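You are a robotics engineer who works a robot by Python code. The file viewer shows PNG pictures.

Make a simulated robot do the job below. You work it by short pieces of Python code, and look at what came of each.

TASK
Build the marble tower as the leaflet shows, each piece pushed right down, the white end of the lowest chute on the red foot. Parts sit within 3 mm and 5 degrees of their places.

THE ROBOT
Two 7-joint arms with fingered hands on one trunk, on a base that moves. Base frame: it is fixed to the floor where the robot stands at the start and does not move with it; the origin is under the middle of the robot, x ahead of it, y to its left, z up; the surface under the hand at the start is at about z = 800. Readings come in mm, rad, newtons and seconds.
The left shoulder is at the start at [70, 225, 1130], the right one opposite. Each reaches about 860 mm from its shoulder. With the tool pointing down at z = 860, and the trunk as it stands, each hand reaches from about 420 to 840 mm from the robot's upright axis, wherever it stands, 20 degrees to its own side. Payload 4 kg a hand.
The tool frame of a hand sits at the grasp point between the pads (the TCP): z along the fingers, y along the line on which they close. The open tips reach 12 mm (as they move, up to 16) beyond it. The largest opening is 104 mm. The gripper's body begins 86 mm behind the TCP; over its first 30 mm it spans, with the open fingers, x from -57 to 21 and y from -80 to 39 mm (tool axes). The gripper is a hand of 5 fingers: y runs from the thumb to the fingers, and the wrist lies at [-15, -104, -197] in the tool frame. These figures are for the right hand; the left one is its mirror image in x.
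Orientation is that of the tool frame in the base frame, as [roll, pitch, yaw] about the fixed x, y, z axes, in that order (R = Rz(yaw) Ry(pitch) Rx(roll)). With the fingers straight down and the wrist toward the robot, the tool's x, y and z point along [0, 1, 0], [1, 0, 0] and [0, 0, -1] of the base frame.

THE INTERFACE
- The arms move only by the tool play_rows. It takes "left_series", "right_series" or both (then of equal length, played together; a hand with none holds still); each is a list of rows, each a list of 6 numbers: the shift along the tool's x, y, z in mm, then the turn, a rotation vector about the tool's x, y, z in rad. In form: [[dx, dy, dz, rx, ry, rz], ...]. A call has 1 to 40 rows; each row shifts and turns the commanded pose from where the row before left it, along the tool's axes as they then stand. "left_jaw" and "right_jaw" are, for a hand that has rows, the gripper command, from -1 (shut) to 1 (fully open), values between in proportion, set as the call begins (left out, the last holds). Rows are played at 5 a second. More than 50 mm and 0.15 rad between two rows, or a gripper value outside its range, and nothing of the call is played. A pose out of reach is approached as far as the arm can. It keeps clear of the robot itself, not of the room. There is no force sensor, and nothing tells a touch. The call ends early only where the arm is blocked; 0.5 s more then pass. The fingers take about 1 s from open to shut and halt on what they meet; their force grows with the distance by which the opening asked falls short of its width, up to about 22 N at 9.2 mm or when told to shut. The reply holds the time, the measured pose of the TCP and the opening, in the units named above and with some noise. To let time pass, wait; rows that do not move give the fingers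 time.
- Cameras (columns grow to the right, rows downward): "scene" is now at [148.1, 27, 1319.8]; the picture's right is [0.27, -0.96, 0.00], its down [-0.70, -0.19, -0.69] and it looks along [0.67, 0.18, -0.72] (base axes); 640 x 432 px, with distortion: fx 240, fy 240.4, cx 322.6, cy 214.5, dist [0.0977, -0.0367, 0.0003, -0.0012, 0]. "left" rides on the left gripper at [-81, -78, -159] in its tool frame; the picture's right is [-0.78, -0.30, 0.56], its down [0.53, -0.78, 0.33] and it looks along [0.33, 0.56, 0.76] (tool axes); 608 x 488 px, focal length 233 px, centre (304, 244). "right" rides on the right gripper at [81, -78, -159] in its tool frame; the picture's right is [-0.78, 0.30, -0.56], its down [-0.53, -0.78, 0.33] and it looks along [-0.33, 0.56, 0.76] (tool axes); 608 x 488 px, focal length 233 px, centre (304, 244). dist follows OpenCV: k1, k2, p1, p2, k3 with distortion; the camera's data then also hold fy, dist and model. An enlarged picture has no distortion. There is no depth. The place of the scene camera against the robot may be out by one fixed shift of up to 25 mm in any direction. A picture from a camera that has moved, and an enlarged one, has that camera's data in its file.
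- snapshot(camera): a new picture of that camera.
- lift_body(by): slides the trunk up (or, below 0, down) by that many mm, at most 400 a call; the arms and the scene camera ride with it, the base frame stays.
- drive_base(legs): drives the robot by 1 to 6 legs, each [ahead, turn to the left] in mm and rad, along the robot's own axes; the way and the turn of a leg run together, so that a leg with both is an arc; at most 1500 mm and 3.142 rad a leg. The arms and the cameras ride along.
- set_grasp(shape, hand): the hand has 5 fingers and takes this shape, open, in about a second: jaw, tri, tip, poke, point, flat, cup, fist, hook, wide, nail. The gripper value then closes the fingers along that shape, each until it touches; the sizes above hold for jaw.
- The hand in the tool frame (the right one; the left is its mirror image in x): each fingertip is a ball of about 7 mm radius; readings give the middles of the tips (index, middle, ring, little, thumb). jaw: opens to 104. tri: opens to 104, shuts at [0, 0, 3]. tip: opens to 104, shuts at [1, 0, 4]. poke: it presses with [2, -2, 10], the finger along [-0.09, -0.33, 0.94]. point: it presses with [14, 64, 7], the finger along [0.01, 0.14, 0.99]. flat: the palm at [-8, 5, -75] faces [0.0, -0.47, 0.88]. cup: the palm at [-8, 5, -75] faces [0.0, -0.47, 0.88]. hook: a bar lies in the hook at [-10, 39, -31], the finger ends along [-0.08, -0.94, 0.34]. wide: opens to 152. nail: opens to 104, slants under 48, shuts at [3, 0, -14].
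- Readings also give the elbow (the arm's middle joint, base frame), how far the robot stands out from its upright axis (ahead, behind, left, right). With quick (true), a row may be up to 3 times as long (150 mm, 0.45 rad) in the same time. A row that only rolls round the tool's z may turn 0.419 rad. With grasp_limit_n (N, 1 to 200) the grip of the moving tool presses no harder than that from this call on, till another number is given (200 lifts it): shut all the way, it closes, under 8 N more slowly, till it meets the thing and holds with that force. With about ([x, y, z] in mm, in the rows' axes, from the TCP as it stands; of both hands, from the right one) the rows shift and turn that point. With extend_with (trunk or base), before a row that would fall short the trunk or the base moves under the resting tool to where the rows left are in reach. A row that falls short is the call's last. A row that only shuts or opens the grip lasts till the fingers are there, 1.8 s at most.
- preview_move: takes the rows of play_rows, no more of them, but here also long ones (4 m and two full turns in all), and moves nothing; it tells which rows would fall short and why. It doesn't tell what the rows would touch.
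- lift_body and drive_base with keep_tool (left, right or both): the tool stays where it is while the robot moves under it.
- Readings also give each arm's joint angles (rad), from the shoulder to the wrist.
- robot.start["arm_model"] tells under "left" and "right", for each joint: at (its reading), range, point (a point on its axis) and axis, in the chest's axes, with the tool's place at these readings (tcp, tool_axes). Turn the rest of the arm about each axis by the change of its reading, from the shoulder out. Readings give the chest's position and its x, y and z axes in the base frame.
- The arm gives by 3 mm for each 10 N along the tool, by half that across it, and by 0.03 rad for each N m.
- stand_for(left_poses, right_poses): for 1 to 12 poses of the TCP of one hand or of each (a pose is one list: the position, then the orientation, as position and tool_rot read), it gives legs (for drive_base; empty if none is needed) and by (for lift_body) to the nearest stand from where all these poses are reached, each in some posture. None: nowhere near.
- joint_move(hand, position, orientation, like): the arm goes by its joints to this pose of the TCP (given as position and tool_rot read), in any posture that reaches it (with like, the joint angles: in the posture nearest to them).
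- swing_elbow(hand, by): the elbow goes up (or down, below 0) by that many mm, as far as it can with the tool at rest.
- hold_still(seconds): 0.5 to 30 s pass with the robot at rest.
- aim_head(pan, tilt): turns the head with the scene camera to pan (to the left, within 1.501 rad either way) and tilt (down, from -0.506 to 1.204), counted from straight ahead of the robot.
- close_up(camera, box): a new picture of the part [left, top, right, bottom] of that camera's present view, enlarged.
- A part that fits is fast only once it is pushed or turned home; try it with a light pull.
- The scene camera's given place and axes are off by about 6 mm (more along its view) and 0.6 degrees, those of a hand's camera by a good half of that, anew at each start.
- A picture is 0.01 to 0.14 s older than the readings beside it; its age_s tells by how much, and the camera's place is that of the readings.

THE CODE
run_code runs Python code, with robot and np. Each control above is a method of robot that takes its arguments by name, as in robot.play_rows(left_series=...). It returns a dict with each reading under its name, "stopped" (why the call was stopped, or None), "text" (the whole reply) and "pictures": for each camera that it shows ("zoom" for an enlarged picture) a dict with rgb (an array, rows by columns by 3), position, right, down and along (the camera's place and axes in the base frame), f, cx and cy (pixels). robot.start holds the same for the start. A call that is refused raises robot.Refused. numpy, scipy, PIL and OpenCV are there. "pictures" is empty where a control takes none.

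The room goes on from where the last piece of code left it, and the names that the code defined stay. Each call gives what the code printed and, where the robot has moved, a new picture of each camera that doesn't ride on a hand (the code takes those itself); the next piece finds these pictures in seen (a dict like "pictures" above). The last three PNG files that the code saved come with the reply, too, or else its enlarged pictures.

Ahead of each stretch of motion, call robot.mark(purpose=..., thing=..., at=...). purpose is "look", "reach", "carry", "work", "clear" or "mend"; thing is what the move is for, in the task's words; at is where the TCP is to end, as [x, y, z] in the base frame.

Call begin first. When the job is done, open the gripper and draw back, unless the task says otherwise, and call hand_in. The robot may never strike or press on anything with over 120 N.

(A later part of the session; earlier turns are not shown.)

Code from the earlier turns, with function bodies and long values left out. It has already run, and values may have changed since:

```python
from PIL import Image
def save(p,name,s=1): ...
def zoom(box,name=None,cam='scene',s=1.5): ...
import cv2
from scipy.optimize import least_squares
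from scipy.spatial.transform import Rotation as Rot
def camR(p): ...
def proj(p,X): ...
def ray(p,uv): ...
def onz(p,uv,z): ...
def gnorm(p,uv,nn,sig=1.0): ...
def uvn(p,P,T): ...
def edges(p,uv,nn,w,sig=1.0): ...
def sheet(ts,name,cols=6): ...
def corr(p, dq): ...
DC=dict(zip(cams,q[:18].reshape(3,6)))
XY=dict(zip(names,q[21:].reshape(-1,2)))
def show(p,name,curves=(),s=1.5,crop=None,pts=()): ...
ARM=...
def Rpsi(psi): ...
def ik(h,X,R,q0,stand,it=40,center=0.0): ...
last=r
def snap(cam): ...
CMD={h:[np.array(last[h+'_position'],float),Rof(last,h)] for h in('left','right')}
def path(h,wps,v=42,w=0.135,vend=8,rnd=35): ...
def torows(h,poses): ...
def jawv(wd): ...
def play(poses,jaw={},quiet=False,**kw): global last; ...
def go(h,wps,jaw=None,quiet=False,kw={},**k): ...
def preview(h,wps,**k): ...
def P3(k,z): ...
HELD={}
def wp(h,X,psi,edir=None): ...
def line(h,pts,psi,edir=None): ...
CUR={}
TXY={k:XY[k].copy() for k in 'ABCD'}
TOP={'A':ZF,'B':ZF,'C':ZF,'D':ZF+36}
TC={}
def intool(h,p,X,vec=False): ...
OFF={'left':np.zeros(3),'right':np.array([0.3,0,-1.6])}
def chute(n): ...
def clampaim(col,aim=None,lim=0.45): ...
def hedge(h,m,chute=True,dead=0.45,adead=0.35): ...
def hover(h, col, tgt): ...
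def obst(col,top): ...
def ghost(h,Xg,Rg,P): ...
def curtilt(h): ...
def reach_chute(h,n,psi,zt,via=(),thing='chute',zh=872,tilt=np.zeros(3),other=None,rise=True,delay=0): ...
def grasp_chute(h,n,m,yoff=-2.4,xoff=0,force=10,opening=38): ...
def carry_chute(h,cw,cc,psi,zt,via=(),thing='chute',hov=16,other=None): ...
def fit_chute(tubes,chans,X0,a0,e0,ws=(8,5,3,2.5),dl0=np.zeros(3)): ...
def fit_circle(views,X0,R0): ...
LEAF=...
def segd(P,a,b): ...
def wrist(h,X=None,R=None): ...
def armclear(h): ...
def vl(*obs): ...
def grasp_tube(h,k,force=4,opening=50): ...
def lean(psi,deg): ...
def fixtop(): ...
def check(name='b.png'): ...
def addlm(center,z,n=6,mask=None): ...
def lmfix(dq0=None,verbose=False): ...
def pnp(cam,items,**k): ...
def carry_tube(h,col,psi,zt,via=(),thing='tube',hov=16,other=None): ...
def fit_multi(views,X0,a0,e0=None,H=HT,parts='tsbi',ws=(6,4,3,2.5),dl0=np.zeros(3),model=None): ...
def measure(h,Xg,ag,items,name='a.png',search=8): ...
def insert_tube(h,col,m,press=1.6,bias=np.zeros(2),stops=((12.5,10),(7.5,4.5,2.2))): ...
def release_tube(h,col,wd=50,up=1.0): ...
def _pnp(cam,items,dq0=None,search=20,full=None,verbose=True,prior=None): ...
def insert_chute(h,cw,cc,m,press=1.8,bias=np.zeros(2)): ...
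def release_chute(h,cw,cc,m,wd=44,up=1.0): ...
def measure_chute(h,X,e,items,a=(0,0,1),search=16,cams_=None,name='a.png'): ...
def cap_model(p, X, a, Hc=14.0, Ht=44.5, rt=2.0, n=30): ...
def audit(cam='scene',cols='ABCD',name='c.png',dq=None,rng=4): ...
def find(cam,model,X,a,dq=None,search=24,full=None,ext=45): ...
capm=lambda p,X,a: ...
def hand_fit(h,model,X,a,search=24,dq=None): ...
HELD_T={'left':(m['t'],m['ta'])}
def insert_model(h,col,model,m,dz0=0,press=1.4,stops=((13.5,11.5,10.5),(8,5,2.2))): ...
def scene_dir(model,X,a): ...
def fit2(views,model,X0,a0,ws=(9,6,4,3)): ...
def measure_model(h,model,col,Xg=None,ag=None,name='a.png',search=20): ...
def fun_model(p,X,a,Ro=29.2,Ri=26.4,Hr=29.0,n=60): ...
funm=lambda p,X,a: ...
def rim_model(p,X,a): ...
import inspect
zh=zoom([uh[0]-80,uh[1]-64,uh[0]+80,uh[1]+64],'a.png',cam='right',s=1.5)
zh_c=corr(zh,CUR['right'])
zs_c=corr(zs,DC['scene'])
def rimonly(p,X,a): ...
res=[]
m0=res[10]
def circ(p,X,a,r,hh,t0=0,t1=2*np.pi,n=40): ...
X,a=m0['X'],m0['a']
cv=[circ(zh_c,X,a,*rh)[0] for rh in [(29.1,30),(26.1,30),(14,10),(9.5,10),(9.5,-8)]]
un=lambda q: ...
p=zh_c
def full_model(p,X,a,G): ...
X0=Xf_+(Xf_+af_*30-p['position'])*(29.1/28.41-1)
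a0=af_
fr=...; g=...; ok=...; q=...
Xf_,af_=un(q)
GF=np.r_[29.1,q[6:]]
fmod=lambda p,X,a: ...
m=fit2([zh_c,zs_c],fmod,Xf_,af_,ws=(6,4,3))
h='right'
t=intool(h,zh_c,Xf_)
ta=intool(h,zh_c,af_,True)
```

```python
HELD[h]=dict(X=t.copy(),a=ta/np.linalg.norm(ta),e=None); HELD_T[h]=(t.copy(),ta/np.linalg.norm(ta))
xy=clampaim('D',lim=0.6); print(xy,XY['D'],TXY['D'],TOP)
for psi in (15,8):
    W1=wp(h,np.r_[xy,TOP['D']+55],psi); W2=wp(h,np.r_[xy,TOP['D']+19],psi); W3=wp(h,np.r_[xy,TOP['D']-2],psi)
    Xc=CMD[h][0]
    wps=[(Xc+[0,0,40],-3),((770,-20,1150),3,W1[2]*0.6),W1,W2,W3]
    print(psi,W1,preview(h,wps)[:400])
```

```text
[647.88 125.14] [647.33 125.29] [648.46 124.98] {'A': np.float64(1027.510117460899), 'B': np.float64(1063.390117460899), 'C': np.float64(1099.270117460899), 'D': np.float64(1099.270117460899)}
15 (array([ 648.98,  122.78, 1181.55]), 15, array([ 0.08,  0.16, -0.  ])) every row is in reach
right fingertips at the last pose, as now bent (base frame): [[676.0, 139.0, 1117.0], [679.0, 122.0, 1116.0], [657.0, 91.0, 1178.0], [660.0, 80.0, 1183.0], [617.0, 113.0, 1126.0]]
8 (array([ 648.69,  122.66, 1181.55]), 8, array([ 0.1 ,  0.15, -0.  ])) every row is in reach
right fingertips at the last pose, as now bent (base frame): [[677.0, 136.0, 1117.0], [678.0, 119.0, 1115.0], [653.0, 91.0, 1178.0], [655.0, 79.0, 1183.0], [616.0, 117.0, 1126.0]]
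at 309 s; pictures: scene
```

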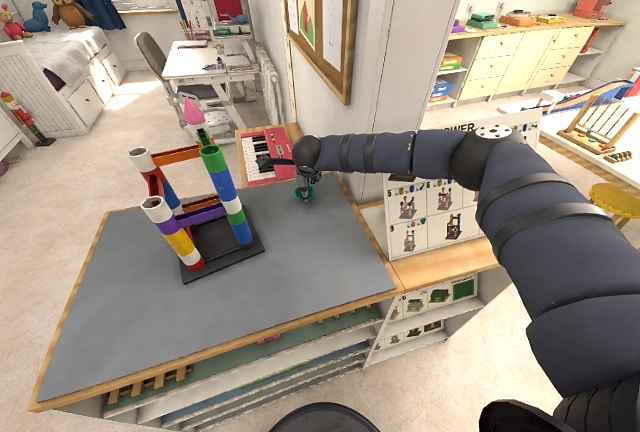

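```python
psi=12
W1=wp(h,np.r_[xy,TOP['D']+52],psi); W2=wp(h,np.r_[xy,TOP['D']+22],psi)
robot.mark(purpose='carry',thing='teal funnel',at=[float(v) for v in W2[0]])
Xc=CMD[h][0]
wps=[(Xc+[0,0,45],-3),((765,-15,1165),3,W1[2]*0.7),W1,W2]
r=go(h,wps,v=38,vend=6)
armclear(h)
m=measure_model(h,fmod,'D',search=26)
save(snap('right'),'b.png',1.5)
```

```text
t312.4 r pos [ 648.7  121.2 1147.8] err [-0.16 -1.52 -0.75] rot [ 0.09  0.18 -0.07] w 0.0 q [ 1.99  0.18 -1.45  1.38 -1.62  1.52 -1.99] elb [ 502. -221. 1266.]
 forearm axis to leaflet/wall 253, to tower axes 269
Traceback (most recent call last):
  File "code106", line 19, in measure_model
    CUR[h],ob=pnp(h,refs([col]),search=12,verbose=False,prior=np.array([.0015]*3+[1.0]*3)); CUR['scene']=DC['scene']=lmfix()[0]
              ~~~^^^^^^^^^^^^^^^^^^^^^^^^^^^^^^^^^^^^^^^^^^^^^^^^^^^^^^^^^^^^^^^^^^^^^^^^^
  File "code75", line 6, in pnp
    return _pnp(cam,items,**k)
  File "code85", line 4, in _pnp
    f=look(cam,X,full,H=H,dq=dq0,search=max(search,16))
  File "code16", line 10, in look
    ext=np.ptp(proj(fc,np.vstack([circ(X,RT),circ(np.array(X)-[0,0,H],RT)])),axis=0).max()
                                  ~~~~^^^^^^
TypeError: circ() missing 3 required positional arguments: 'a', 'r', and 'hh'
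at 312 s; pictures: scene
```

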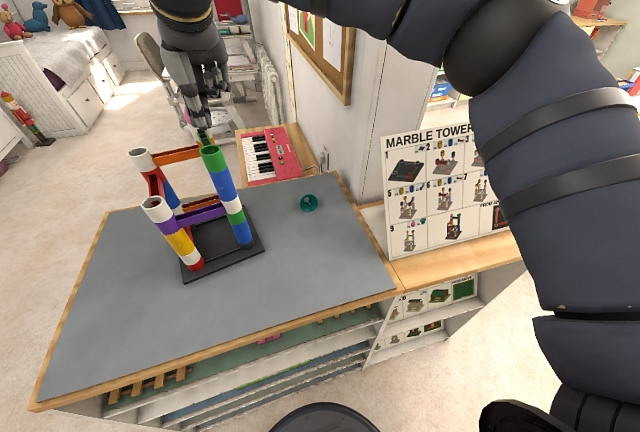

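```python
import linecache
circ2=circ
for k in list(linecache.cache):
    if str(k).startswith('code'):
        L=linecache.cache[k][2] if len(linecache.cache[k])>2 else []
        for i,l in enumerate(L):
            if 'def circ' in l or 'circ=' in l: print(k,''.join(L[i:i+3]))
ps=snap('scene')
zs=zoom([309-45,203-30,309+45,203+31],'a.png',cam='scene',s=1.5)
save(snap('right'),'b.png',1.5)
print(last['text'][:1400])
```

```text
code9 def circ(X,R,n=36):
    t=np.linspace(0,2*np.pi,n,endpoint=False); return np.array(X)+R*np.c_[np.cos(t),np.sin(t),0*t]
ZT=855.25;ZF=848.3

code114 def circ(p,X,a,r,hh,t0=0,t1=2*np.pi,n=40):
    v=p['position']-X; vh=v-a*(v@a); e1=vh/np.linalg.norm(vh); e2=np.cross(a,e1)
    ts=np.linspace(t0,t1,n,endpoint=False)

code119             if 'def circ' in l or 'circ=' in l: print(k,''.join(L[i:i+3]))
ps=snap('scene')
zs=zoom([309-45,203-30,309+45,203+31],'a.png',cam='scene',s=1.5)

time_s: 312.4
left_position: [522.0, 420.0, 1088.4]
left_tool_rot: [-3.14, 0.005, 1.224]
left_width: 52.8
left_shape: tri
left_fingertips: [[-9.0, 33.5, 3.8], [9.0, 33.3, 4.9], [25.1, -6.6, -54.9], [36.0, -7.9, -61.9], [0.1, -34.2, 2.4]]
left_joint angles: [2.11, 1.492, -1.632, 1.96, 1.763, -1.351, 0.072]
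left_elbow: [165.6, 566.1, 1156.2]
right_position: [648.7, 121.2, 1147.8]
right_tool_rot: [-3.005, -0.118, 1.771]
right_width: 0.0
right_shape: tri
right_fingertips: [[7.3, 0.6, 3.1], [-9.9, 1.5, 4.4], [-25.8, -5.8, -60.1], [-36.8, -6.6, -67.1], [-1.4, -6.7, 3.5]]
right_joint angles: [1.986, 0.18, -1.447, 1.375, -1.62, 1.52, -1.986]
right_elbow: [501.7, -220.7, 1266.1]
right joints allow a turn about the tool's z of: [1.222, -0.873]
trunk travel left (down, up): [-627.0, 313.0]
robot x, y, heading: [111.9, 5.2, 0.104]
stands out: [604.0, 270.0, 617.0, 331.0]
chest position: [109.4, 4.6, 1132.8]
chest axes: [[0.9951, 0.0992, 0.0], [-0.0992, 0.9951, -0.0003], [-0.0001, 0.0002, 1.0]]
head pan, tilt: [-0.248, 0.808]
at 315 s; pictures: a.png, b.png
```

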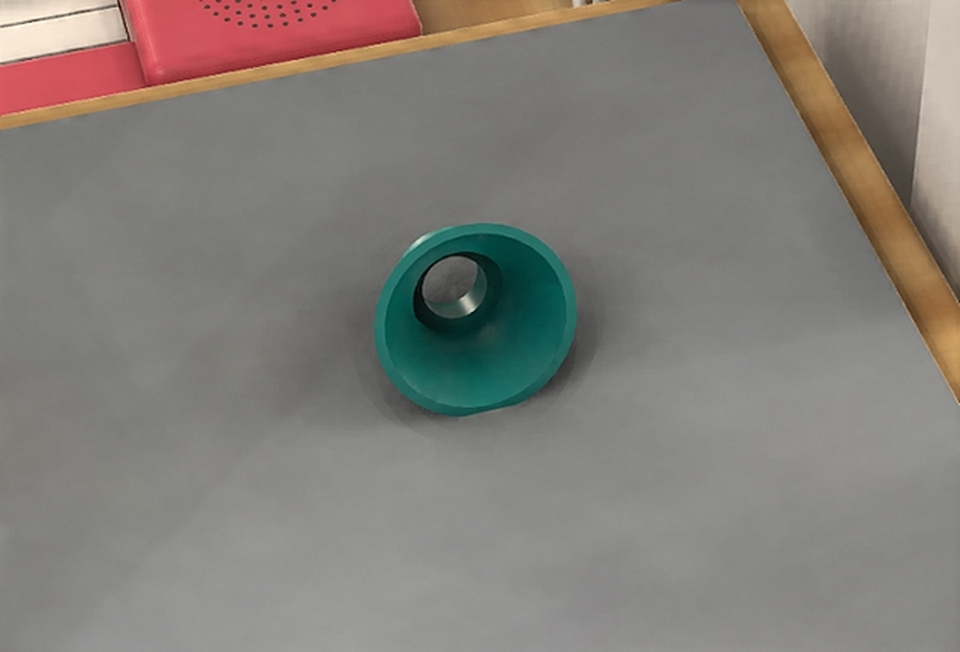

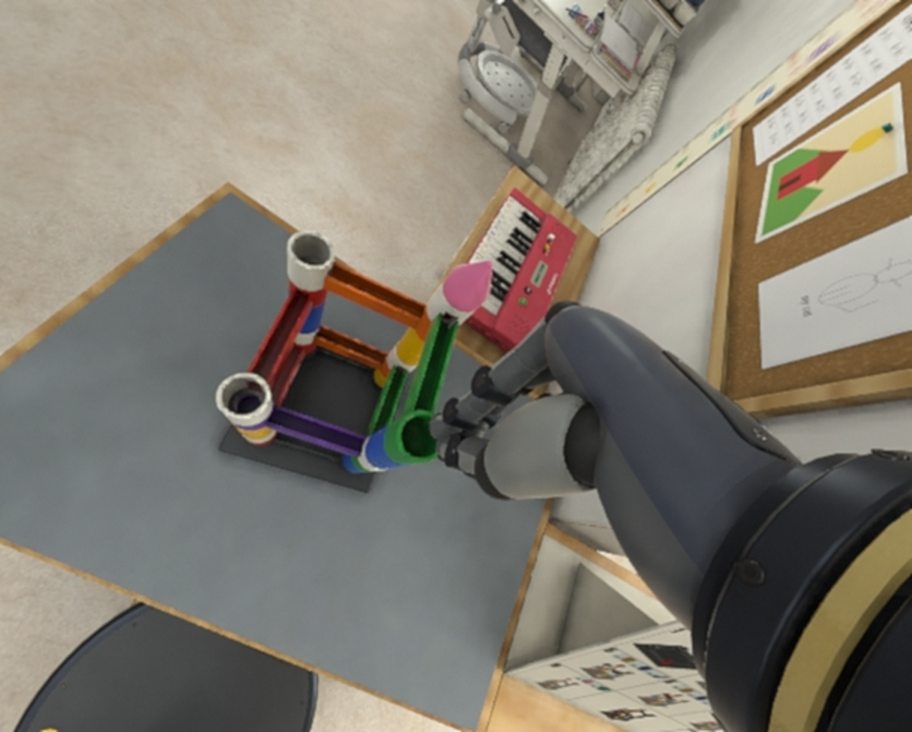

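```python
def circ(X,R,n=36):
    t=np.linspace(0,2*np.pi,n,endpoint=False); return np.array(X)+R*np.c_[np.cos(t),np.sin(t),0*t]
def inner_model(p,X,a,G=None):
    Ro,Ri,r2,h1,r1,h2=GF
    cs=[circ2(p,X,a,Ro,30,n=60),circ2(p,X,a,Ri,30,n=60),circ2(p,X,a,r2,h1,n=30),circ2(p,X,a,r2,-8,np.pi-1.2,np.pi+1.2,24)]
    return np.vstack([c[0] for c in cs]),np.vstack([c[1] for c in cs])
def fmod(p,X,a):
    v=p['position']-X; ang=np.degrees(np.arccos(v@a/np.linalg.norm(v)))
    if ang<31: return inner_model(p,X,a)
    P,T=fun_model(p,X,a,GF[0],GF[1],30.0)
    return (P,T) if ang>45 else (P[:120],T[:120])
CUR['scene']=DC['scene']=lmfix()[0]
z1=zoom([309-26,203-18,309+26,203+17],cam='scene'); p=corr(z1,DC['scene'])
pz=corr(zs,DC['scene'])
# rim centre ray, bore centre ray from the first zoom (picture px /1.5)
dC=ray(pz,np.array([476,320])/1.5); Cc=pz['position']+dC*(811+26.5-pz['position'][2])/dC[2]; print(Cc)
def pose(q):
    a=np.array([np.cos(q[3])*np.cos(q[4]),np.sin(q[3])*np.cos(q[4]),np.sin(q[4])]); return q[:3]-a*30,a
best=None
for hd in (170,185,200,215):
    q=np.r_[Cc,np.radians(hd),np.radians(21)]
    for w in (14,10,7,5,4,3):
        uv,nn=uvn(p,*inner_model(p,*pose(q))); ed,ok,g=edges(p,uv,nn,w,sig=1.5)
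        fr=lambda q:((proj(p,inner_model(p,*pose(q))[0])-ed)*nn).sum(1)[ok]
        q=least_squares(lambda q:np.r_[fr(q)/np.sqrt(1+0*fr(q)),np.tile((q[2]-837.5)/1.0,30)],q,loss='cauchy',f_scale=1.2,x_scale=[1,1,1,.02,.02]).x
    s=(abs(fr(q))<1.5).sum()/len(ok); print(hd,q[:3],np.degrees(q[3:]),s)
    if best is None or s>best[0]: best=(s,q.copy())
q=best[1]; XL,aL=pose(q); print(XL,aL)
show(p,'a.png',[inner_model(p,XL,aL)[0],circ2(p,XL,aL,17.5,0)[0]],s=1.5)
```

```text
[761.72 -48.67 837.5 ]
170 [759.8  -49.43 837.52] [179.79  23.93] 0.5804597701149425
185 [761.33 -48.65 837.17] [189.22  19.95] 0.9482758620689655
200 [761.31 -48.66 837.19] [189.25  19.94] 0.9425287356321839
215 [759.93 -46.83 837.54] [211.93  19.13] 0.3563218390804598
[789.17 -44.13 826.94] [-0.93 -0.15  0.34]
at 318 s; pictures: a.png
```

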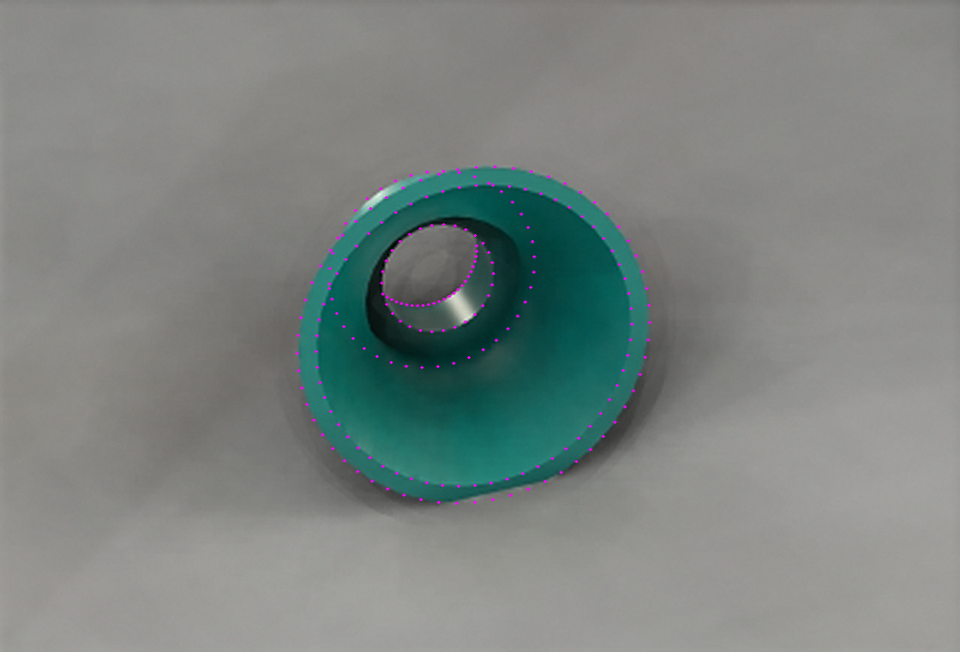

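```python
am=robot.start['arm_model']['right']
print(am if not isinstance(am,dict) else {k:(v if k!='joints' else None) for k,v in am.items()})
try:
    for j in am['joints']: print(j)
except Exception as e: print(e)
# throat height from the near-side edge of the dark ring
for (pp,XX,aa) in ((p,XL,aL),(zh_c,Xf_,af_)):
    out=[]
    for h2 in np.arange(6,17,0.5):
        P,T=circ2(pp,XX,aa,14.3,h2,-1.1,1.1,30); uv,nn=uvn(pp,P,T); out.append(gnorm(pp,uv,nn,1.3).mean())
    print(np.arange(6,17,0.5)[np.argmax(out)],np.round(out,1))
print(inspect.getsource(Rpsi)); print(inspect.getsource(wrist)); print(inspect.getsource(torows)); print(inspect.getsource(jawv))
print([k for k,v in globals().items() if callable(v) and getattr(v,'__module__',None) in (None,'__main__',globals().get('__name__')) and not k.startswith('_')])
```

```text
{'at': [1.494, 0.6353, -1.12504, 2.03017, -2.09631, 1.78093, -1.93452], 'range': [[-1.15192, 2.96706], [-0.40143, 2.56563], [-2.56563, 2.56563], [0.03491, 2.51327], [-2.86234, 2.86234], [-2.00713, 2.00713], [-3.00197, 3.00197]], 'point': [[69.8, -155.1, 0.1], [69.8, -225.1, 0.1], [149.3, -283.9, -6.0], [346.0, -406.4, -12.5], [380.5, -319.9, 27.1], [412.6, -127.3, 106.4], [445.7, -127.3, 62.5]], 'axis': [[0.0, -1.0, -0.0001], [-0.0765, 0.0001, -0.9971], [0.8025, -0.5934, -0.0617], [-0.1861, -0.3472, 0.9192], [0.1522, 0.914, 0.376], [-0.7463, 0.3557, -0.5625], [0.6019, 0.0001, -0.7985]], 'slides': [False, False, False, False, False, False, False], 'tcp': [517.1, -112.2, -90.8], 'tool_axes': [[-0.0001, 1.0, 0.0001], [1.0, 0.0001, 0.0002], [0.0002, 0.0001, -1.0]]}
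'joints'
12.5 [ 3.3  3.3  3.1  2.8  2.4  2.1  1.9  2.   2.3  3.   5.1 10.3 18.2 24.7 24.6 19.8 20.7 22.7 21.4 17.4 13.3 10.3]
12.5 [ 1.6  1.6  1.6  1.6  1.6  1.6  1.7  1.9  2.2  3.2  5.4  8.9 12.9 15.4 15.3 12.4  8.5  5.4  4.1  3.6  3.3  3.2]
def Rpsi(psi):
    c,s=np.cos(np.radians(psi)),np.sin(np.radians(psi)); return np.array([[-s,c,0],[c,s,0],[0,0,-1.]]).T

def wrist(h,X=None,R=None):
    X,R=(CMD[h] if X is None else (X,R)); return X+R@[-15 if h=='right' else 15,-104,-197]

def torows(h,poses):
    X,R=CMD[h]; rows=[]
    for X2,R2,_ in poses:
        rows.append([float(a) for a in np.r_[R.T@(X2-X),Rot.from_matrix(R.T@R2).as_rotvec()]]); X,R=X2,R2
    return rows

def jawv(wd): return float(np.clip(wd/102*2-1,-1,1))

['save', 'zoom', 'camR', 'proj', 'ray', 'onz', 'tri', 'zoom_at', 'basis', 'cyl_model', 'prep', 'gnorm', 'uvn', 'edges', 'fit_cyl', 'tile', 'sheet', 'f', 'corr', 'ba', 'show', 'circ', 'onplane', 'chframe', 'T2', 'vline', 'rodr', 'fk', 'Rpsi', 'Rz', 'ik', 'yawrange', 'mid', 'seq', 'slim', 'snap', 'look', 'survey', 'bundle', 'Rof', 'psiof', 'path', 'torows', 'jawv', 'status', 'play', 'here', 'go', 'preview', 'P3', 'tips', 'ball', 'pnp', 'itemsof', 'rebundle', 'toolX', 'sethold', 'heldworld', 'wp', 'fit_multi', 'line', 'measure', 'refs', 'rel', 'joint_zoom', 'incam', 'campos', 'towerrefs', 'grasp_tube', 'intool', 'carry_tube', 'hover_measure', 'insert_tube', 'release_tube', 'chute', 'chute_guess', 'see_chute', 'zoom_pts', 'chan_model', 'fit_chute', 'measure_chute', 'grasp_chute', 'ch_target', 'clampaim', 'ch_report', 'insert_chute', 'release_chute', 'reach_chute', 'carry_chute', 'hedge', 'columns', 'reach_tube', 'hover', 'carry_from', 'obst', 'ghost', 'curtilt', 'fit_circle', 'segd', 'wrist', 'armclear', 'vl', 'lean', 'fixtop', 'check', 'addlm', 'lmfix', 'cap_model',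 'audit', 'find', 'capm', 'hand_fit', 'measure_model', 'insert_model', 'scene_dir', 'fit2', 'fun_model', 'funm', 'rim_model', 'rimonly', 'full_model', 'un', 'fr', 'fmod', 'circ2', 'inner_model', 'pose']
at 318 s; pictures: none, as the robot has not moved
```

```python
AL=np.radians(34.2)
def wall_pose(X,a,u,s=6.5):
    w=a*np.cos(AL)+u*np.sin(AL); n=u*np.cos(AL)-a*np.sin(AL)
    P=X+a*30+u*27.6-w*s; z=-w; y=n; return P,np.array([np.cross(y,z),y,z]).T
def as_wp(P,R,psi): return (P,psi,Rot.from_matrix(R@Rpsi(psi).T).as_rotvec())
uL=np.array([0,0,1.])-aL*aL[2]; uL/=np.linalg.norm(uL)
Pg,Rg=wall_pose(XL,aL,uL); psig=np.degrees(np.arctan2(-aL[1],-aL[0])); print(Pg,Rg,psig,'wrist',wrist('right',Pg,Rg))
for psi in (-40,-20,0,20,40,60,80):
    u=np.array([np.cos(np.radians(psi)),np.sin(np.radians(psi)),0]); 
    P,R=wall_pose(np.r_[xy,TOP['D']+40],np.array([0,0,1.]),u); P2,_=wall_pose(np.r_[xy,TOP['D']-2],np.array([0,0,1.]),u)
    print(psi,P,preview('right',[as_wp(P,R,psi),as_wp(P2,R,psi)])[:330].replace('\n',' | '))
```

```text
[774.39 -46.53 857.85] [[-0.16  0.8   0.58]
 [ 0.99  0.13  0.09]
 [ 0.    0.59 -0.81]] 9.22395833692217 wrist [579.71 -93.34 956.63]
-40 [ 666.22  109.75 1163.89] every row is in reach | right fingertips at the last pose, as now bent (base frame): [[670.0, 116.0, 1118.0], [660.0, 102.0, 1116.0], [672.0, 71.0, 1175.0], [667.0, 61.0, 1181.0], [660.0, 113.0, 1123.0]]
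-20 [ 670.38  116.95 1163.89] every row is in reach | right fingertips at the last pose, as now bent (base frame): [[672.0, 124.0, 1118.0], [667.0, 108.0, 1117.0], [689.0, 83.0, 1175.0], [688.0, 71.0, 1181.0], [663.0, 118.0, 1123.0]]
0 [ 671.83  125.14 1163.89] every row is in reach | right fingertips at the last pose, as now bent (base frame): [[670.0, 132.0, 1118.0], [672.0, 115.0, 1116.0], [701.0, 99.0, 1175.0], [703.0, 88.0, 1181.0], [664.0, 123.0, 1123.0]]
20 [ 670.38  133.33 1163.89] every row is in reach | right fingertips at the last pose, as now bent (base frame): [[666.0, 139.0, 1118.0], [674.0, 124.0, 1116.0], [706.0, 119.0, 1175.0], [713.0, 110.0, 1181.0], [664.0, 129.0, 1123.0]]
40 [ 666.22  140.53 1163.89] right hand would fall short: row 7 (row 7: joint 7 at its end (1 is at the shoulder); short by 8.0 mm and 0.087 rad; the last pose is in reach with the trunk moved by 50.0 mm; with extend_with the robot looks for a place from which the rows are in reach) | right fingertips at the last pose, as now bent (base frame): [[660.0, 145.0
60 [ 659.85  145.88 1163.89] right hand would fall short: row 8, 9 (row 8: joint 7 at its end (1 is at the shoulder); short by 3.0 mm and 0.122 rad; the last pose is in reach with the trunk moved by 50.0 mm; with extend_with the robot looks for a place from which the rows are in reach) | right fingertips at the last pose, as now bent (base frame): [[652.0, 14
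80 [ 652.04  148.72 1163.89] right hand would fall short: row 9, 10, 11, 12 (row 9: joint 7 at its end (1 is at the shoulder); short by 3.0 mm and 0.122 rad; the last pose is in reach with the trunk moved by 50.0 mm; with extend_with the robot looks for a place from which the rows are in reach) | right fingertips at the last pose, as now bent (base frame): [[
at 321 s; pictures: scene
```

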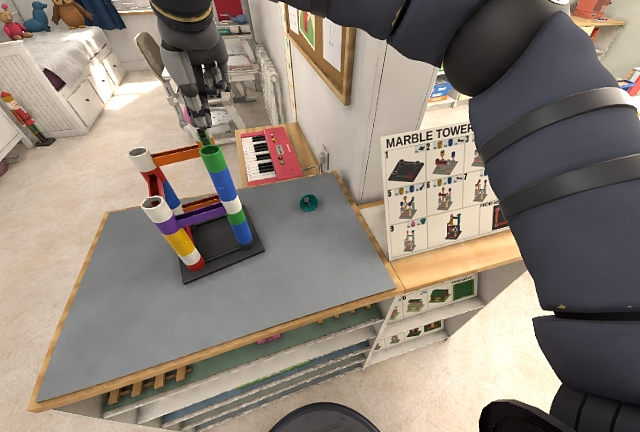

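```python
h='right'
Wg=as_wp(Pg,Rg,psig); pre=as_wp(Pg-Rg[:,2]*38,Rg,psig); pre0=as_wp(Pg-Rg[:,2]*90,Rg,psig)
wps=[((680,5,1155),10,Wg[2]*0.1),((715,-54,1010),psig,Wg[2]*0.85),pre0,pre]
print(preview(h,wps+[Wg])[:300])
TW=np.vstack([[np.r_[XY[k],z] for z in np.arange(815,TOP[k]+(46 if k=='C' else 1),5)] for k in 'ABCD']+[np.linspace(P3('C',1085),P3('D',1085),12),np.linspace(P3('A',975),P3('D',975),12)])
def clear(poses,q0):
    st=(109.4,4.6,0.0994,1132.8); q=np.array(q0); out=[]
    for X,R,_ in poses:
        q,err,P=ik(h,X,R,q,st,it=15); e,w=P[3],wrist(h,X,R)
        body=np.array([X+R@np.array(v,float) for v in [(0,0,10),(24,45,-70),(-58,45,-70),(24,-68,-100),(-58,-68,-100),(81,-78,-159),(24,20,-129),(-58,20,-129)]])
        dT=np.linalg.norm(body[:,None]-TW[None],axis=2).min(); dL=np.linalg.norm(body[:,None]-LEAF[None],axis=2).min()
        out.append([*X,err,dT,dL,segd(LEAF,e,w),segd(TW,e,w),*e,q[5],q[6]])
    return np.array(out)
np.set_printoptions(linewidth=200)
print(np.round(clear(path(h,wps+[Wg],v=38),last['right_joint angles']),1)); print(LEAF[[0,len(LEAF)//3,-1]])
```

```text
right hand would fall short: row 9, 10, 11, 13 (row 9: joint 5 at its end (1 is at the shoulder); short by 26.0 mm and 0.035 rad; another posture of the arm reaches the last pose; with extend_with the robot looks for a place from which the rows are in reach)
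right fingertips at the last pose, as now
[[ 652.1  110.5 1149.2    0.    41.9  257.8  253.2  271.2  498.4 -230.9 1276.6    1.5   -2. ]
 [ 658.6   86.1 1150.6    0.    57.   235.8  251.8  276.5  492.5 -252.7 1284.     1.5   -2. ]
 [ 668.3   49.4 1152.6    0.    89.1  203.4  249.4  286.2  483.8 -283.8 1288.9    1.4   -2. ]
 [ 678.5   13.6 1148.5    0.   122.1  168.4  246.9  292.2  474.5 -315.8 1287.6    1.4   -2. ]
 [ 688.3   -9.  1120.7    0.   141.   145.4  248.   276.7  469.9 -344.4 1273.4    1.3   -1.9]
 [ 696.6  -22.9 1086.4    0.   153.5  130.5  250.8  259.3  469.1 -364.4 1253.     1.3   -1.8]
 [ 704.8  -36.9 1052.1    0.   152.   116.1  230.8  250.6  469.4 -381.  1227.7    1.2   -1.6]
 [ 712.6  -49.1 1017.     0.   149.7  104.1  206.4  250.9  470.5 -393.1 1197.6    1.2   -1.5]
 [ 717.8  -54.3  979.8    7.3  154.2   96.7  185.3  254.5  474.1 -395.3 1170.3    1.2   -1.4]
 [ 722.9  -54.5  942.2   85.7  154.    89.9  167.6  255.   482.9 -381.4 1170.4    1.2   -1.2]
 [ 738.6  -52.3  908.1  120.1  144.4   90.1  148.   247.1  497.8 -347.6 1188.5    1.2   -1. ]
 [ 757.8  -49.2  881.1  123.9  132.4   93.3  132.9  236.8  510.5 -304.6 1204.8    1.2   -0.8]
 [ 769.8  -47.3  864.3  104.4  126.    94.9  126.6  231.   516.8 -271.2 1212.     1.1   -0.7]
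 [ 774.4  -46.5  857.8   96.1  123.7   96.4  123.8  228.9  518.8 -262.8 1209.9    1.1   -0.6]]
[[ 552.63 -230.46  807.39]
 [ 721.29 -349.18 1068.25]
 [ 850.   -190.   1390.  ]]
at 323 s; pictures: scene
```

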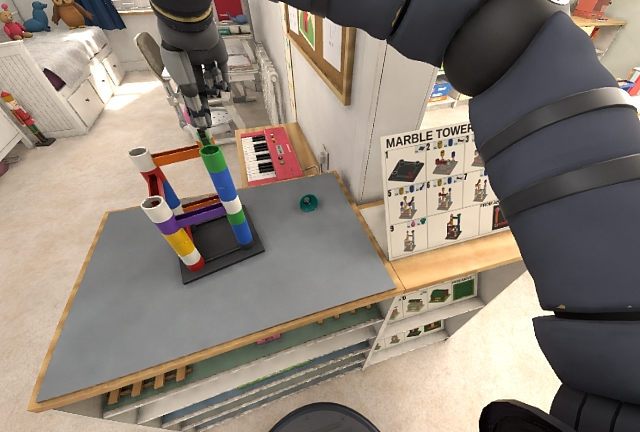

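```python
st=(109.4,4.6,0.0994,1132.8)
def postures(X,R,st=st,n=60):
    rg=ARM[h]['rng']; rs=np.random.RandomState(0); out=[]
    for i in range(n):
        q,err,P=ik(h,X,R,rs.uniform(rg[:,0],rg[:,1]),st,it=60)
        if err<1: out.append(np.r_[q,P[3],np.minimum(q-rg[:,0],rg[:,1]-q).min()])
    out=np.array(out); return out[np.lexsort((out[:,9],out[:,5]>0))] if len(out) else out
print(np.round(postures(Pg,Rg),2))
u=np.array([np.cos(np.radians(-15)),np.sin(np.radians(-15)),0]); PD,RD=wall_pose(np.r_[xy,TOP['D']+20],np.array([0,0,1.]),u)
print(np.round(postures(PD,RD),2))
```

```text
[[   0.29   -0.05   -0.21    1.78   -0.19   -0.82    0.19  312.96 -181.83  823.24    0.36]
 [   0.3    -0.01   -0.24    1.78   -0.2    -0.83    0.24  316.29 -191.83  823.63    0.39]
 [   0.3    -0.     -0.25    1.78   -0.2    -0.83    0.25  317.38 -194.99  823.85    0.4 ]
 [   0.3    -0.     -0.25    1.78   -0.2    -0.83    0.25  317.41 -195.08  823.85    0.4 ]
 [   0.31    0.01   -0.26    1.78   -0.2    -0.84    0.28  319.21 -200.13  824.29    0.42]
 [   0.31    0.02   -0.27    1.78   -0.2    -0.84    0.29  319.72 -201.54  824.43    0.42]
 [   0.31    0.03   -0.28    1.78   -0.2    -0.84    0.3   320.83 -204.58  824.77    0.43]
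 [   0.31    0.03   -0.28    1.78   -0.2    -0.84    0.31  321.27 -205.77  824.91    0.43]
 [   0.31    0.03   -0.28    1.78   -0.2    -0.84    0.31  321.48 -206.33  824.98    0.44]
 [   0.31    0.04   -0.28    1.78   -0.2    -0.84    0.31  321.53 -206.46  825.      0.44]
 [   0.32    0.05   -0.29    1.78   -0.2    -0.84    0.32  322.75 -209.7   825.43    0.45]
 [   0.32    0.05   -0.3     1.78   -0.21   -0.84    0.33  323.36 -211.29  825.66    0.45]
 [   0.32    0.05   -0.3     1.78   -0.21   -0.84    0.33  323.48 -211.59  825.71    0.45]
 [   0.34    0.12   -0.36    1.78   -0.21   -0.86    0.43  331.5  -231.31  829.61    0.52]
 [   0.36    0.17   -0.41    1.78   -0.22   -0.87    0.51  338.77 -247.47  834.29    0.57]
 [   0.5     0.39   -0.68    1.78   -0.22   -0.93    0.85  374.42 -309.83  868.64    0.73]
 [   0.84    0.62   -1.17    1.78   -0.19   -1.02    1.32  431.55 -366.72  952.74    0.73]
 [   0.91    0.64   -1.26    1.78   -0.18   -1.03    1.39  439.89 -370.86  967.82    0.73]
 [   1.27    0.66   -1.73    1.78   -0.12   -1.07    1.73  478.11 -372.32 1048.78    0.73]
 [   1.28    0.66   -1.74    1.78   -0.12   -1.07    1.74  478.8  -372.01 1050.47    0.73]
 [   1.34    0.65   -1.83    1.78   -0.11   -1.08    1.81  484.99 -368.41 1066.16    0.73]]
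[[   1.97   -0.15   -1.49    0.58    1.74   -1.89    1.13  490.22 -114.21 1259.88    0.12]
 [   2.     -0.15   -1.59    0.58    1.83   -1.86    1.12  487.29 -114.72 1266.73    0.15]
 [   2.     -0.15   -1.6     0.58    1.84   -1.85    1.12  486.9  -114.74 1267.56    0.16]
 [   2.01   -0.15   -1.62    0.58    1.86   -1.85    1.12  486.28 -114.75 1268.88    0.16]
 [   2.03   -0.15   -1.68    0.58    1.92   -1.83    1.11  484.28 -114.61 1272.9     0.18]
 [   1.99   -0.15   -1.56    0.58   -1.34    1.86   -2.02  488.2  -114.65 1264.71    0.14]
 [   2.01   -0.15   -1.63    0.58   -1.27    1.84   -2.02  486.   -114.75 1269.47    0.16]
 [   2.02   -0.15   -1.64    0.58   -1.25    1.84   -2.03  485.44 -114.73 1270.61    0.17]
 [   2.03   -0.15   -1.7     0.58   -1.2     1.82   -2.03  483.45 -114.49 1274.48    0.19]
 [   2.04   -0.15   -1.73    0.58   -1.16    1.81   -2.04  482.18 -114.24 1276.82    0.2 ]
 [   2.05   -0.15   -1.74    0.58   -1.15    1.81   -2.04  481.73 -114.13 1277.62    0.2 ]
 [   2.05   -0.15   -1.75    0.58   -1.14    1.81   -2.04  481.37 -114.04 1278.25    0.2 ]
 [   2.05   -0.16   -1.77    0.58   -1.12    1.8    -2.04  480.56 -113.81 1279.64    0.21]
 [   2.06   -0.16   -1.78    0.58   -1.11    1.8    -2.04  480.13 -113.67 1280.36    0.21]
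 [   2.08   -0.16   -1.86    0.58   -1.04    1.78   -2.05  477.18 -112.57 1285.1     0.23]
 [   2.09   -0.16   -1.88    0.58   -1.01    1.77   -2.06  476.17 -112.12 1286.62    0.24]]
at 323 s; pictures: none, as the robot has not moved
```

```python
for dz in (-120,-160,-200,-240):
    o=postures(Pg,Rg,(109.4,4.6,0.0994,1132.8+dz),n=50); o=o[o[:,5]>0]
    print(dz,len(o)); print(np.round(o[np.linspace(0,len(o)-1,4).astype(int)],2) if len(o) else '')
ph=snap('right'); ps=snap('scene')
le=np.array(last['left_elbow']); lw=wrist('left'); lt=CMD['left'][0]
pts=np.vstack([np.linspace(le,lw,10),np.linspace(lw,lt,6)])-[0,0,260]
show(ph,'a.png',[pts,np.array([[165,566,z] for z in range(0,900,50)],float)],s=1.5)
print([onz(ps,np.array(u,float),811).round() for u in [(30,410),(108,212),(395,295),(340,172),(520,255)]])
```

```text
-120 0

-160 0

-200 5
[[   1.53    0.71   -1.45    1.93   -2.77    1.21   -1.8   482.02 -386.78  924.82    0.09]
 [   1.57    0.72   -1.5     1.93   -2.76    1.2    -1.77  481.66 -387.54  934.41    0.1 ]
 [   1.6     0.72   -1.53    1.93   -2.76    1.19   -1.75  481.35 -387.85  941.      0.11]
 [   1.65    0.72   -1.59    1.93   -2.75    1.17   -1.71  480.62 -388.01  953.33    0.12]]
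-240 6
[[   1.35    0.64   -1.09    1.91   -2.75    1.32   -2.07  488.69 -367.51  841.71    0.11]
 [   1.61    0.71   -1.42    1.91   -2.67    1.23   -1.86  483.15 -384.59  906.53    0.19]
 [   1.67    0.71   -1.49    1.91   -2.65    1.21   -1.81  481.21 -386.04  920.74    0.21]
 [   1.74    0.71   -1.58    1.91   -2.64    1.18   -1.76  478.68 -386.72  937.07    0.22]]
[array([384., 452., 811.]), array([843., 521., 811.]), array([ 477., -199.,  811.]), array([ 939., -169.,  811.]), array([ 537., -534.,  811.])]
at 325 s; pictures: a.png
```

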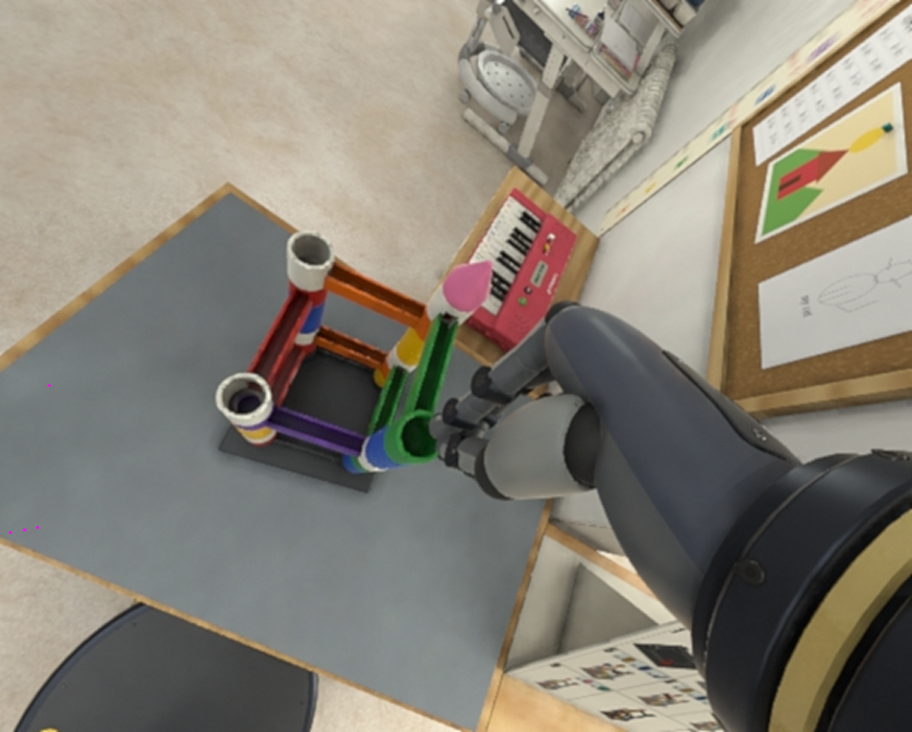

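```python
def gpose(mis,s=6.5,X=None,a=None):
    X=XL if X is None else X; a=aL if a is None else a
    u=np.array([0,0,1.])-a*a[2]; u/=np.linalg.norm(u)
    P,R=wall_pose(X,a,u,s); B=P+R[:,2]*3.6
    R2=R@Rot.from_rotvec([np.radians(mis),0,0]).as_matrix()
    if R2[2,2]>R[2,2]: R2=R@Rot.from_rotvec([-np.radians(mis),0,0]).as_matrix()
    return B-R2[:,2]*3.6,R2
def follow(poses,q0,dz):
    q=np.array(q0); out=[]
    for X,R,_ in poses:
        q,err,P=ik(h,X,R,q,(109.4,4.6,0.0994,1132.8+dz),it=15); out.append(np.r_[X,err,P[3],q[4:],segd(LEAF,P[3],wrist(h,X,R))])
    return np.array(out)
for dz in (-120,-160,-190):
    for mis in (0,6,10,14):
        P,R=gpose(mis); up=np.array([0,0,-dz]); W=as_wp(P+up,R,psig)
        wps=[((680,5,1160),10,W[2]*0.1),as_wp(P+up-R[:,2]*45,R,psig),W]
        tx=preview(h,wps); o=follow([(X-up,Rr,ps_) for X,Rr,ps_ in path(h,wps)],last['right_joint angles'],dz)
        print(dz,mis,tx[:60].replace('\n',' '),np.round(o[-1,3:],2))
```

```text
-120 0 every row is in reach right fingertips at the last pose, as  [  38.99  487.07 -372.5  1057.32   -2.84    1.1    -1.34   98.54]
-120 6 every row is in reach right fingertips at the last pose, as  [   0.    486.61 -376.24 1044.98   -2.75    1.08   -1.53   96.67]
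-120 10 every row is in reach right fingertips at the last pose, as  [   0.    487.52 -373.54 1050.1    -2.63    1.06   -1.6    96.63]
-120 14 every row is in reach right fingertips at the last pose, as  [   0.    488.81 -369.86 1055.51   -2.51    1.05   -1.68   96.08]
-160 0 every row is in reach right fingertips at the last pose, as  [   0.    481.48 -381.47 1019.69   -2.82    1.11   -1.48   93.87]
-160 6 every row is in reach right fingertips at the last pose, as  [   0.    482.1  -378.31 1026.73   -2.65    1.08   -1.59   95.06]
-160 10 every row is in reach right fingertips at the last pose, as  [   0.    482.99 -374.94 1032.09   -2.53    1.07   -1.66   95.25]
-160 14 every row is in reach right fingertips at the last pose, as  [   0.    484.28 -370.75 1037.07   -2.41    1.07   -1.74   94.81]
-190 0 every row is in reach right fingertips at the last pose, as  [   0.    477.61 -383.02 1004.69   -2.74    1.11   -1.53   92.58]
-190 6 every row is in reach right fingertips at the last pose, as  [   0.    478.24 -378.92 1012.54   -2.56    1.09   -1.64   94.13]
-190 10 every row is in reach right fingertips at the last pose, as  [   0.    479.15 -375.09 1017.77   -2.45    1.08   -1.71   94.25]
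-190 14 every row is in reach right fingertips at the last pose, as  [   0.    480.53 -370.48 1022.34   -2.33    1.08   -1.79   93.7 ]
at 329 s; pictures: scene
```

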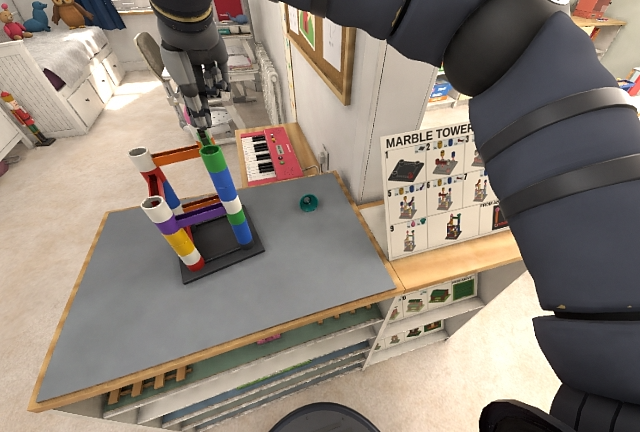

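```python
MIS=5; Pg,Rg=gpose(MIS); up=np.array([0,0,150.]); Wg=as_wp(Pg,Rg,psig)
Ppre=Pg-Rg[:,2]*42
robot.mark(purpose='mend',thing='teal funnel, slipped out and lying on the mat',at=[float(v) for v in Ppre])
r=go(h,[((680,5,1158),10,Wg[2]*0.2),as_wp(Ppre+up,Rg,psig)],jaw=26,v=40,vend=12)
e=np.array(r['right_elbow'])-up; w=wrist(h)-up; print('elbow after lowering',e,'forearm-leaflet',segd(LEAF,e,w),'tower',segd(TW,e,w))
c0=np.array(r['chest position']) if 'chest position' in r else None; print(list(r.keys()))
if e[2]>940 and segd(LEAF,e,w)>80:
    z0={k:r[k+'_position'][2] for k in ('left','right')}
    last=r=robot.lift_body(by=-150); print(r['text'][:1300])
    print({k:r[k+'_position'][2]-z0[k] for k in z0})
```

```text
t331.5 r pos [ 752.5  -52.  1044.4] err [-0.89 -2.06  0.32] rot [0.14 0.18 0.36] w 26.4 q [ 1.77  0.74 -1.72  1.98 -2.62  1.16 -1.66] elb [ 474. -396. 1179.]
elbow after lowering [ 474. -396. 1029.] forearm-leaflet 118.37670620957748 tower 234.39026253558853
['stopped', 'text', 'time_s', 'left_position', 'left_tool_rot', 'left_width', 'left_shape', 'left_fingertips', 'left_joint angles', 'left_elbow', 'right_position', 'right_tool_rot', 'right_width', 'right_shape', 'right_fingertips', 'right_joint angles', 'right_elbow', "right joints allow a turn about the tool's z of", 'trunk travel left (down, up)', 'robot x, y, heading', 'stands out', 'chest position', 'chest axes', 'head pan, tilt', 'pictures']
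time_s: 333.9
left_position: [521.6, 418.7, 939.4]
left_tool_rot: [-3.14, 0.005, 1.224]
left_width: 52.8
left_shape: tri
left_fingertips: [[-9.0, 33.5, 3.8], [9.0, 33.3, 4.9], [25.1, -6.6, -54.9], [36.0, -7.9, -61.9], [0.1, -34.2, 2.4]]
left_joint angles: [2.189, 1.489, -1.709, 1.957, 1.77, -1.349, 0.07]
left_elbow: [166.2, 564.2, 1006.2]
right_position: [751.8, -52.8, 895.3]
right_tool_rot: [2.608, -0.003, 1.736]
right_width: 26.4
right_shape: tri
right_fingertips: [[8.9, 20.3, 3.9], [-9.5, 19.7, 3.9], [-24.4, -7.1, -56.1], [-36.4, -8.2, -62.3], [-0.1, -20.7, 2.5]]
right_joint angles: [1.782, 0.74, -1.73, 1.983, -2.611, 1.161, -1.656]
right_elbow: [469.1, -391.2, 1029.8]
trunk travel left (down, up): [-477.0, 463.0]
robot x, y, heading: [111.9, 5.2, 0.104]
stands out: [672.0, 270.0, 617.0, 501.0]
chest position: [109.9, 5.7, 980.9]
chest axes: [[0.9951, 0.0993, 0.0001], [-0.0993, 0.9951, 0.0], [-0.0001, 0.0, 1.0]]
head pan, tilt: [-0.248, 0.808]
{'left': -149.0000000000001, 'right': -149.10000000000014}
at 334 s; pictures: scene
```

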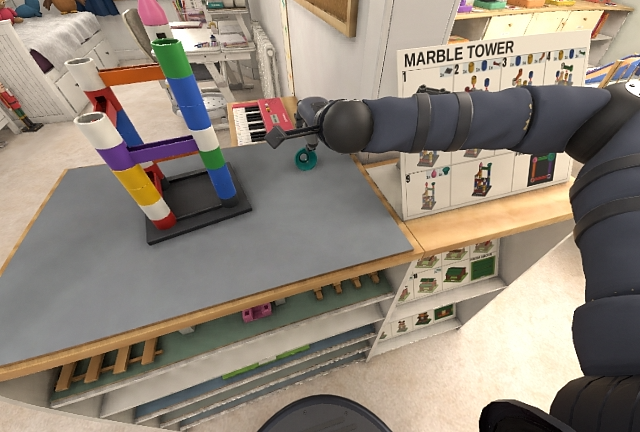

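```python
for k in ('left','right'): CMD[k][0]=CMD[k][0]-[0,0,149.0]
print(CMD['right'][0], last['right_position'])
def fit_one(p,model,X0,a0,ws=(9,6,4,3,2.5),sig=1.3):
    un=lambda q:(X0+q[:3],Rot.from_rotvec(q[3:6]*0.01).as_matrix()@a0); q=np.zeros(6)
    for w in ws:
        uv,nn=uvn(p,*model(p,*un(q))); ed,ok,g=edges(p,uv,nn,w,sig=sig)
        fr=lambda q:((proj(p,model(p,*un(q))[0])-ed)*nn).sum(1)[ok]
        q=least_squares(lambda q:np.r_[fr(q),q[:3]/8,q[3:6]/8],q,loss='cauchy',f_scale=0.8).x
    return (*un(q),round(float((abs(fr(q))<1).sum()/len(ok)),2))
ph,Xh=find(h,inner_model,XL,aL,dq=np.zeros(6),search=30)
Xh,ah,inl=fit_one(ph,inner_model,Xh,aL); print(Xh,ah,inl,'vs',XL,aL)
t=intool(h,ph,Xh); ta=intool(h,ph,ah,True); Xc,Rc=CMD[h]; print('in command frame',Xc+Rc@t,Rc@ta)
show(ph,'a.png',[inner_model(ph,Xh,ah)[0]],s=1.5)
save(snap('right'),'b.png',1.5)
ps_,Xs=find('scene',inner_model,XL,aL,search=30); Xs,as_,inl=fit_one(ps_,inner_model,Xs,aL); print('scene',Xs,as_,inl); show(ps_,'c.png',[inner_model(ps_,Xs,as_)[0]],s=1.2)
```

```text
[753.39 -49.94 895.08] [751.8, -52.8, 895.3]
[790.71 -45.6  823.55] [-0.93 -0.15  0.34] 0.84 vs [789.17 -44.13 826.94] [-0.93 -0.15  0.34]
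in command frame [790.66 -42.42 825.17] [-0.93 -0.15  0.34]
scene [793.85 -44.34 823.47] [-0.93 -0.15  0.35] 0.86
at 334 s; pictures: a.png, b.png, c.png
```

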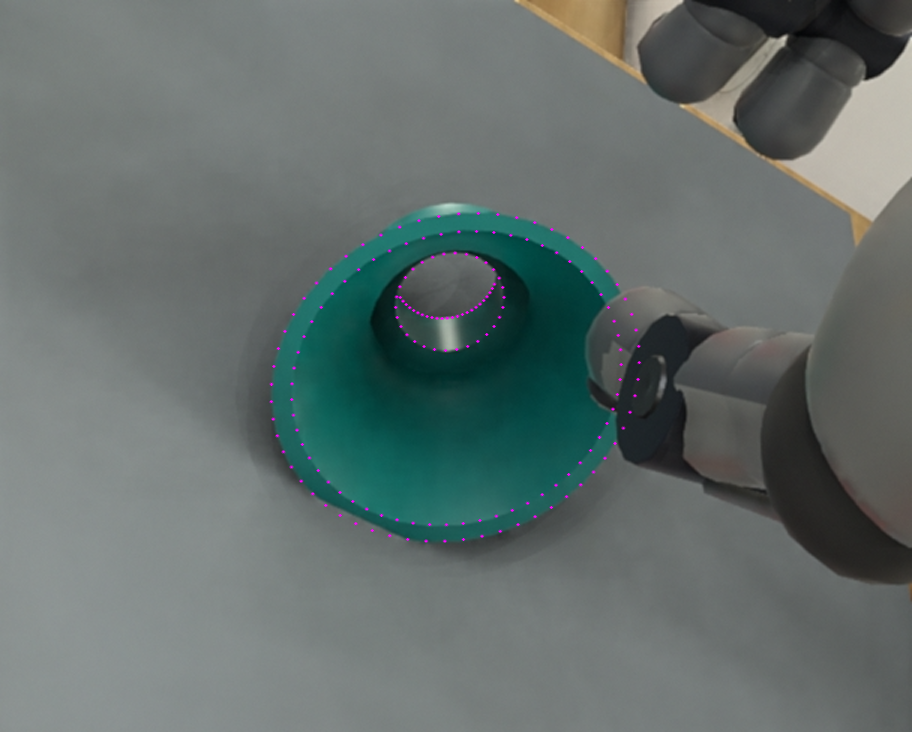

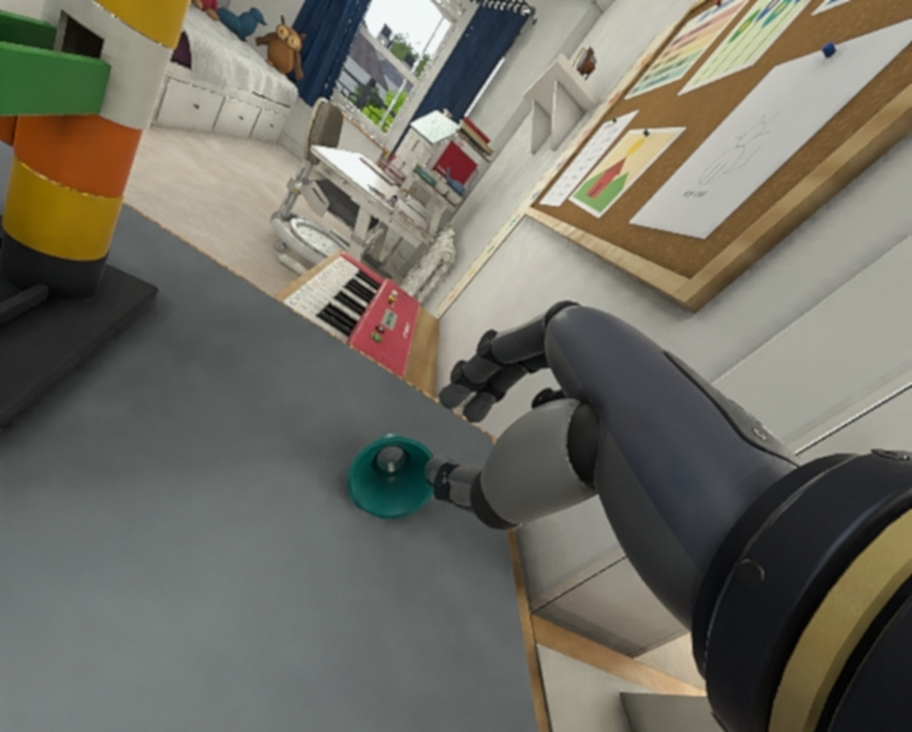

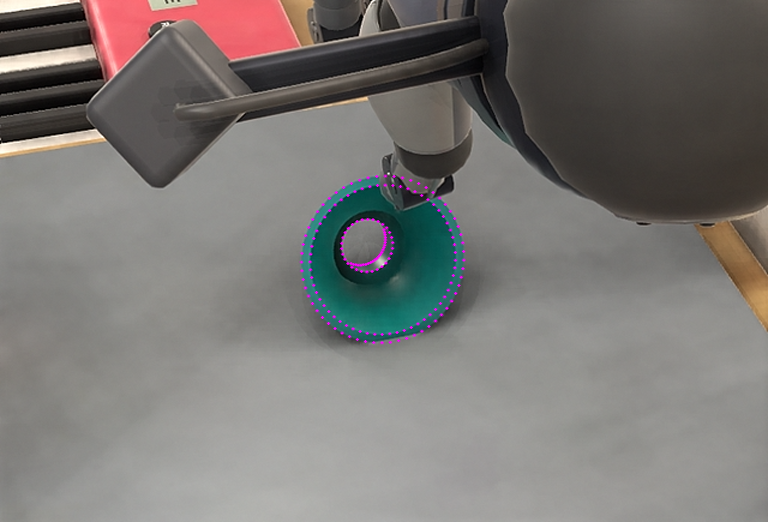

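```python
cam=TC[h][0]; t2=cam+(t-cam)*0.9915; Xk=Xc+Rc@t2; ak=Rc@ta; print(Xk)
Pg,Rg=gpose(MIS,6.5,Xk,ak); psig=np.degrees(np.arctan2(-ak[1],-ak[0])); Wg=as_wp(Pg,Rg,psig)
robot.mark(purpose='mend',thing='teal funnel, pinch its wall',at=[float(v) for v in Pg])
r=go(h,[as_wp(Pg-Rg[:,2]*22,Rg,psig),Wg],v=16,vend=4,rnd=8)
def rim_only(p,X,a):
    P,T=inner_model(p,X,a); return P[:120],T[:120]
def hand_pose(Xw,aw,model=None,search=26,name='a.png'):
    """Xw,aw: guess in the command frame -> pose in the tool frame"""
    Xc,Rc=CMD[h]; t0=Rc.T@(Xw-Xc); ta0=Rc.T@aw; p=snap(h); Rt=camR(p)@TC[h][1].T
    Xg=p['position']+Rt@(t0-TC[h][0]); ag=Rt@ta0
    if model is None:
        v=p['position']-Xg; ang=np.degrees(np.arccos(v@ag/np.linalg.norm(v))); model=inner_model if ang<33 else rim_only; print(' view angle',round(ang,1))
    p,Xh=find(h,model,Xg,ag,dq=np.zeros(6),search=search); Xh,ah,inl=fit_one(p,model,Xh,ag); show(p,name,[model(p,Xh,ah)[0]],s=1.4)
    t=intool(h,p,Xh); t=TC[h][0]+(t-TC[h][0])*0.9915; ta=intool(h,p,ah,True); print(' tool',t,ta,inl,'cmd frame',Xc+Rc@t,Rc@ta); return t,ta,inl
t,ta,inl=hand_pose(Xk,ak)
def wallrel(t,ta):
    u=np.array([0,0,1.]); B=np.array([0,0,3.6]); d=B-t; hh=d@ta; rad=d-ta*hh; rr=np.linalg.norm(rad)
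    print(' pinch centre: r %.1f h %.1f, off wall (outward +) %.1f, from rim %.1f, radial dir in tool'%(rr,hh,(rr-27.4)*np.cos(AL)-(hh-30)*np.sin(AL),-(rr-27.4)*np.sin(AL)-(hh-30)*np.cos(AL)),rad/rr)
wallrel(t,ta)
```

```text
[788.98 -41.99 826.58]
 t335.3 r pos [772.8 -46.2 856. ] err [-1.54 -1.88 -1.62] rot [ 0.01 -0.04  0.48] w 26.4 q [ 1.7   0.7  -1.76  1.9  -2.72  1.11 -1.61] elb [ 483. -381. 1010.]
 view angle 28.0
 tool [ 0.51 -2.86 33.14] [ 0.   -0.63 -0.78] 0.8 cmd frame [788.72 -41.51 827.75] [-0.93 -0.15  0.34]
 pinch centre: r 20.8 h 21.2, off wall (outward +) -0.5, from rim 11.0, radial dir in tool [-0.03  0.78 -0.63]
at 335 s; pictures: scene, a.png
```

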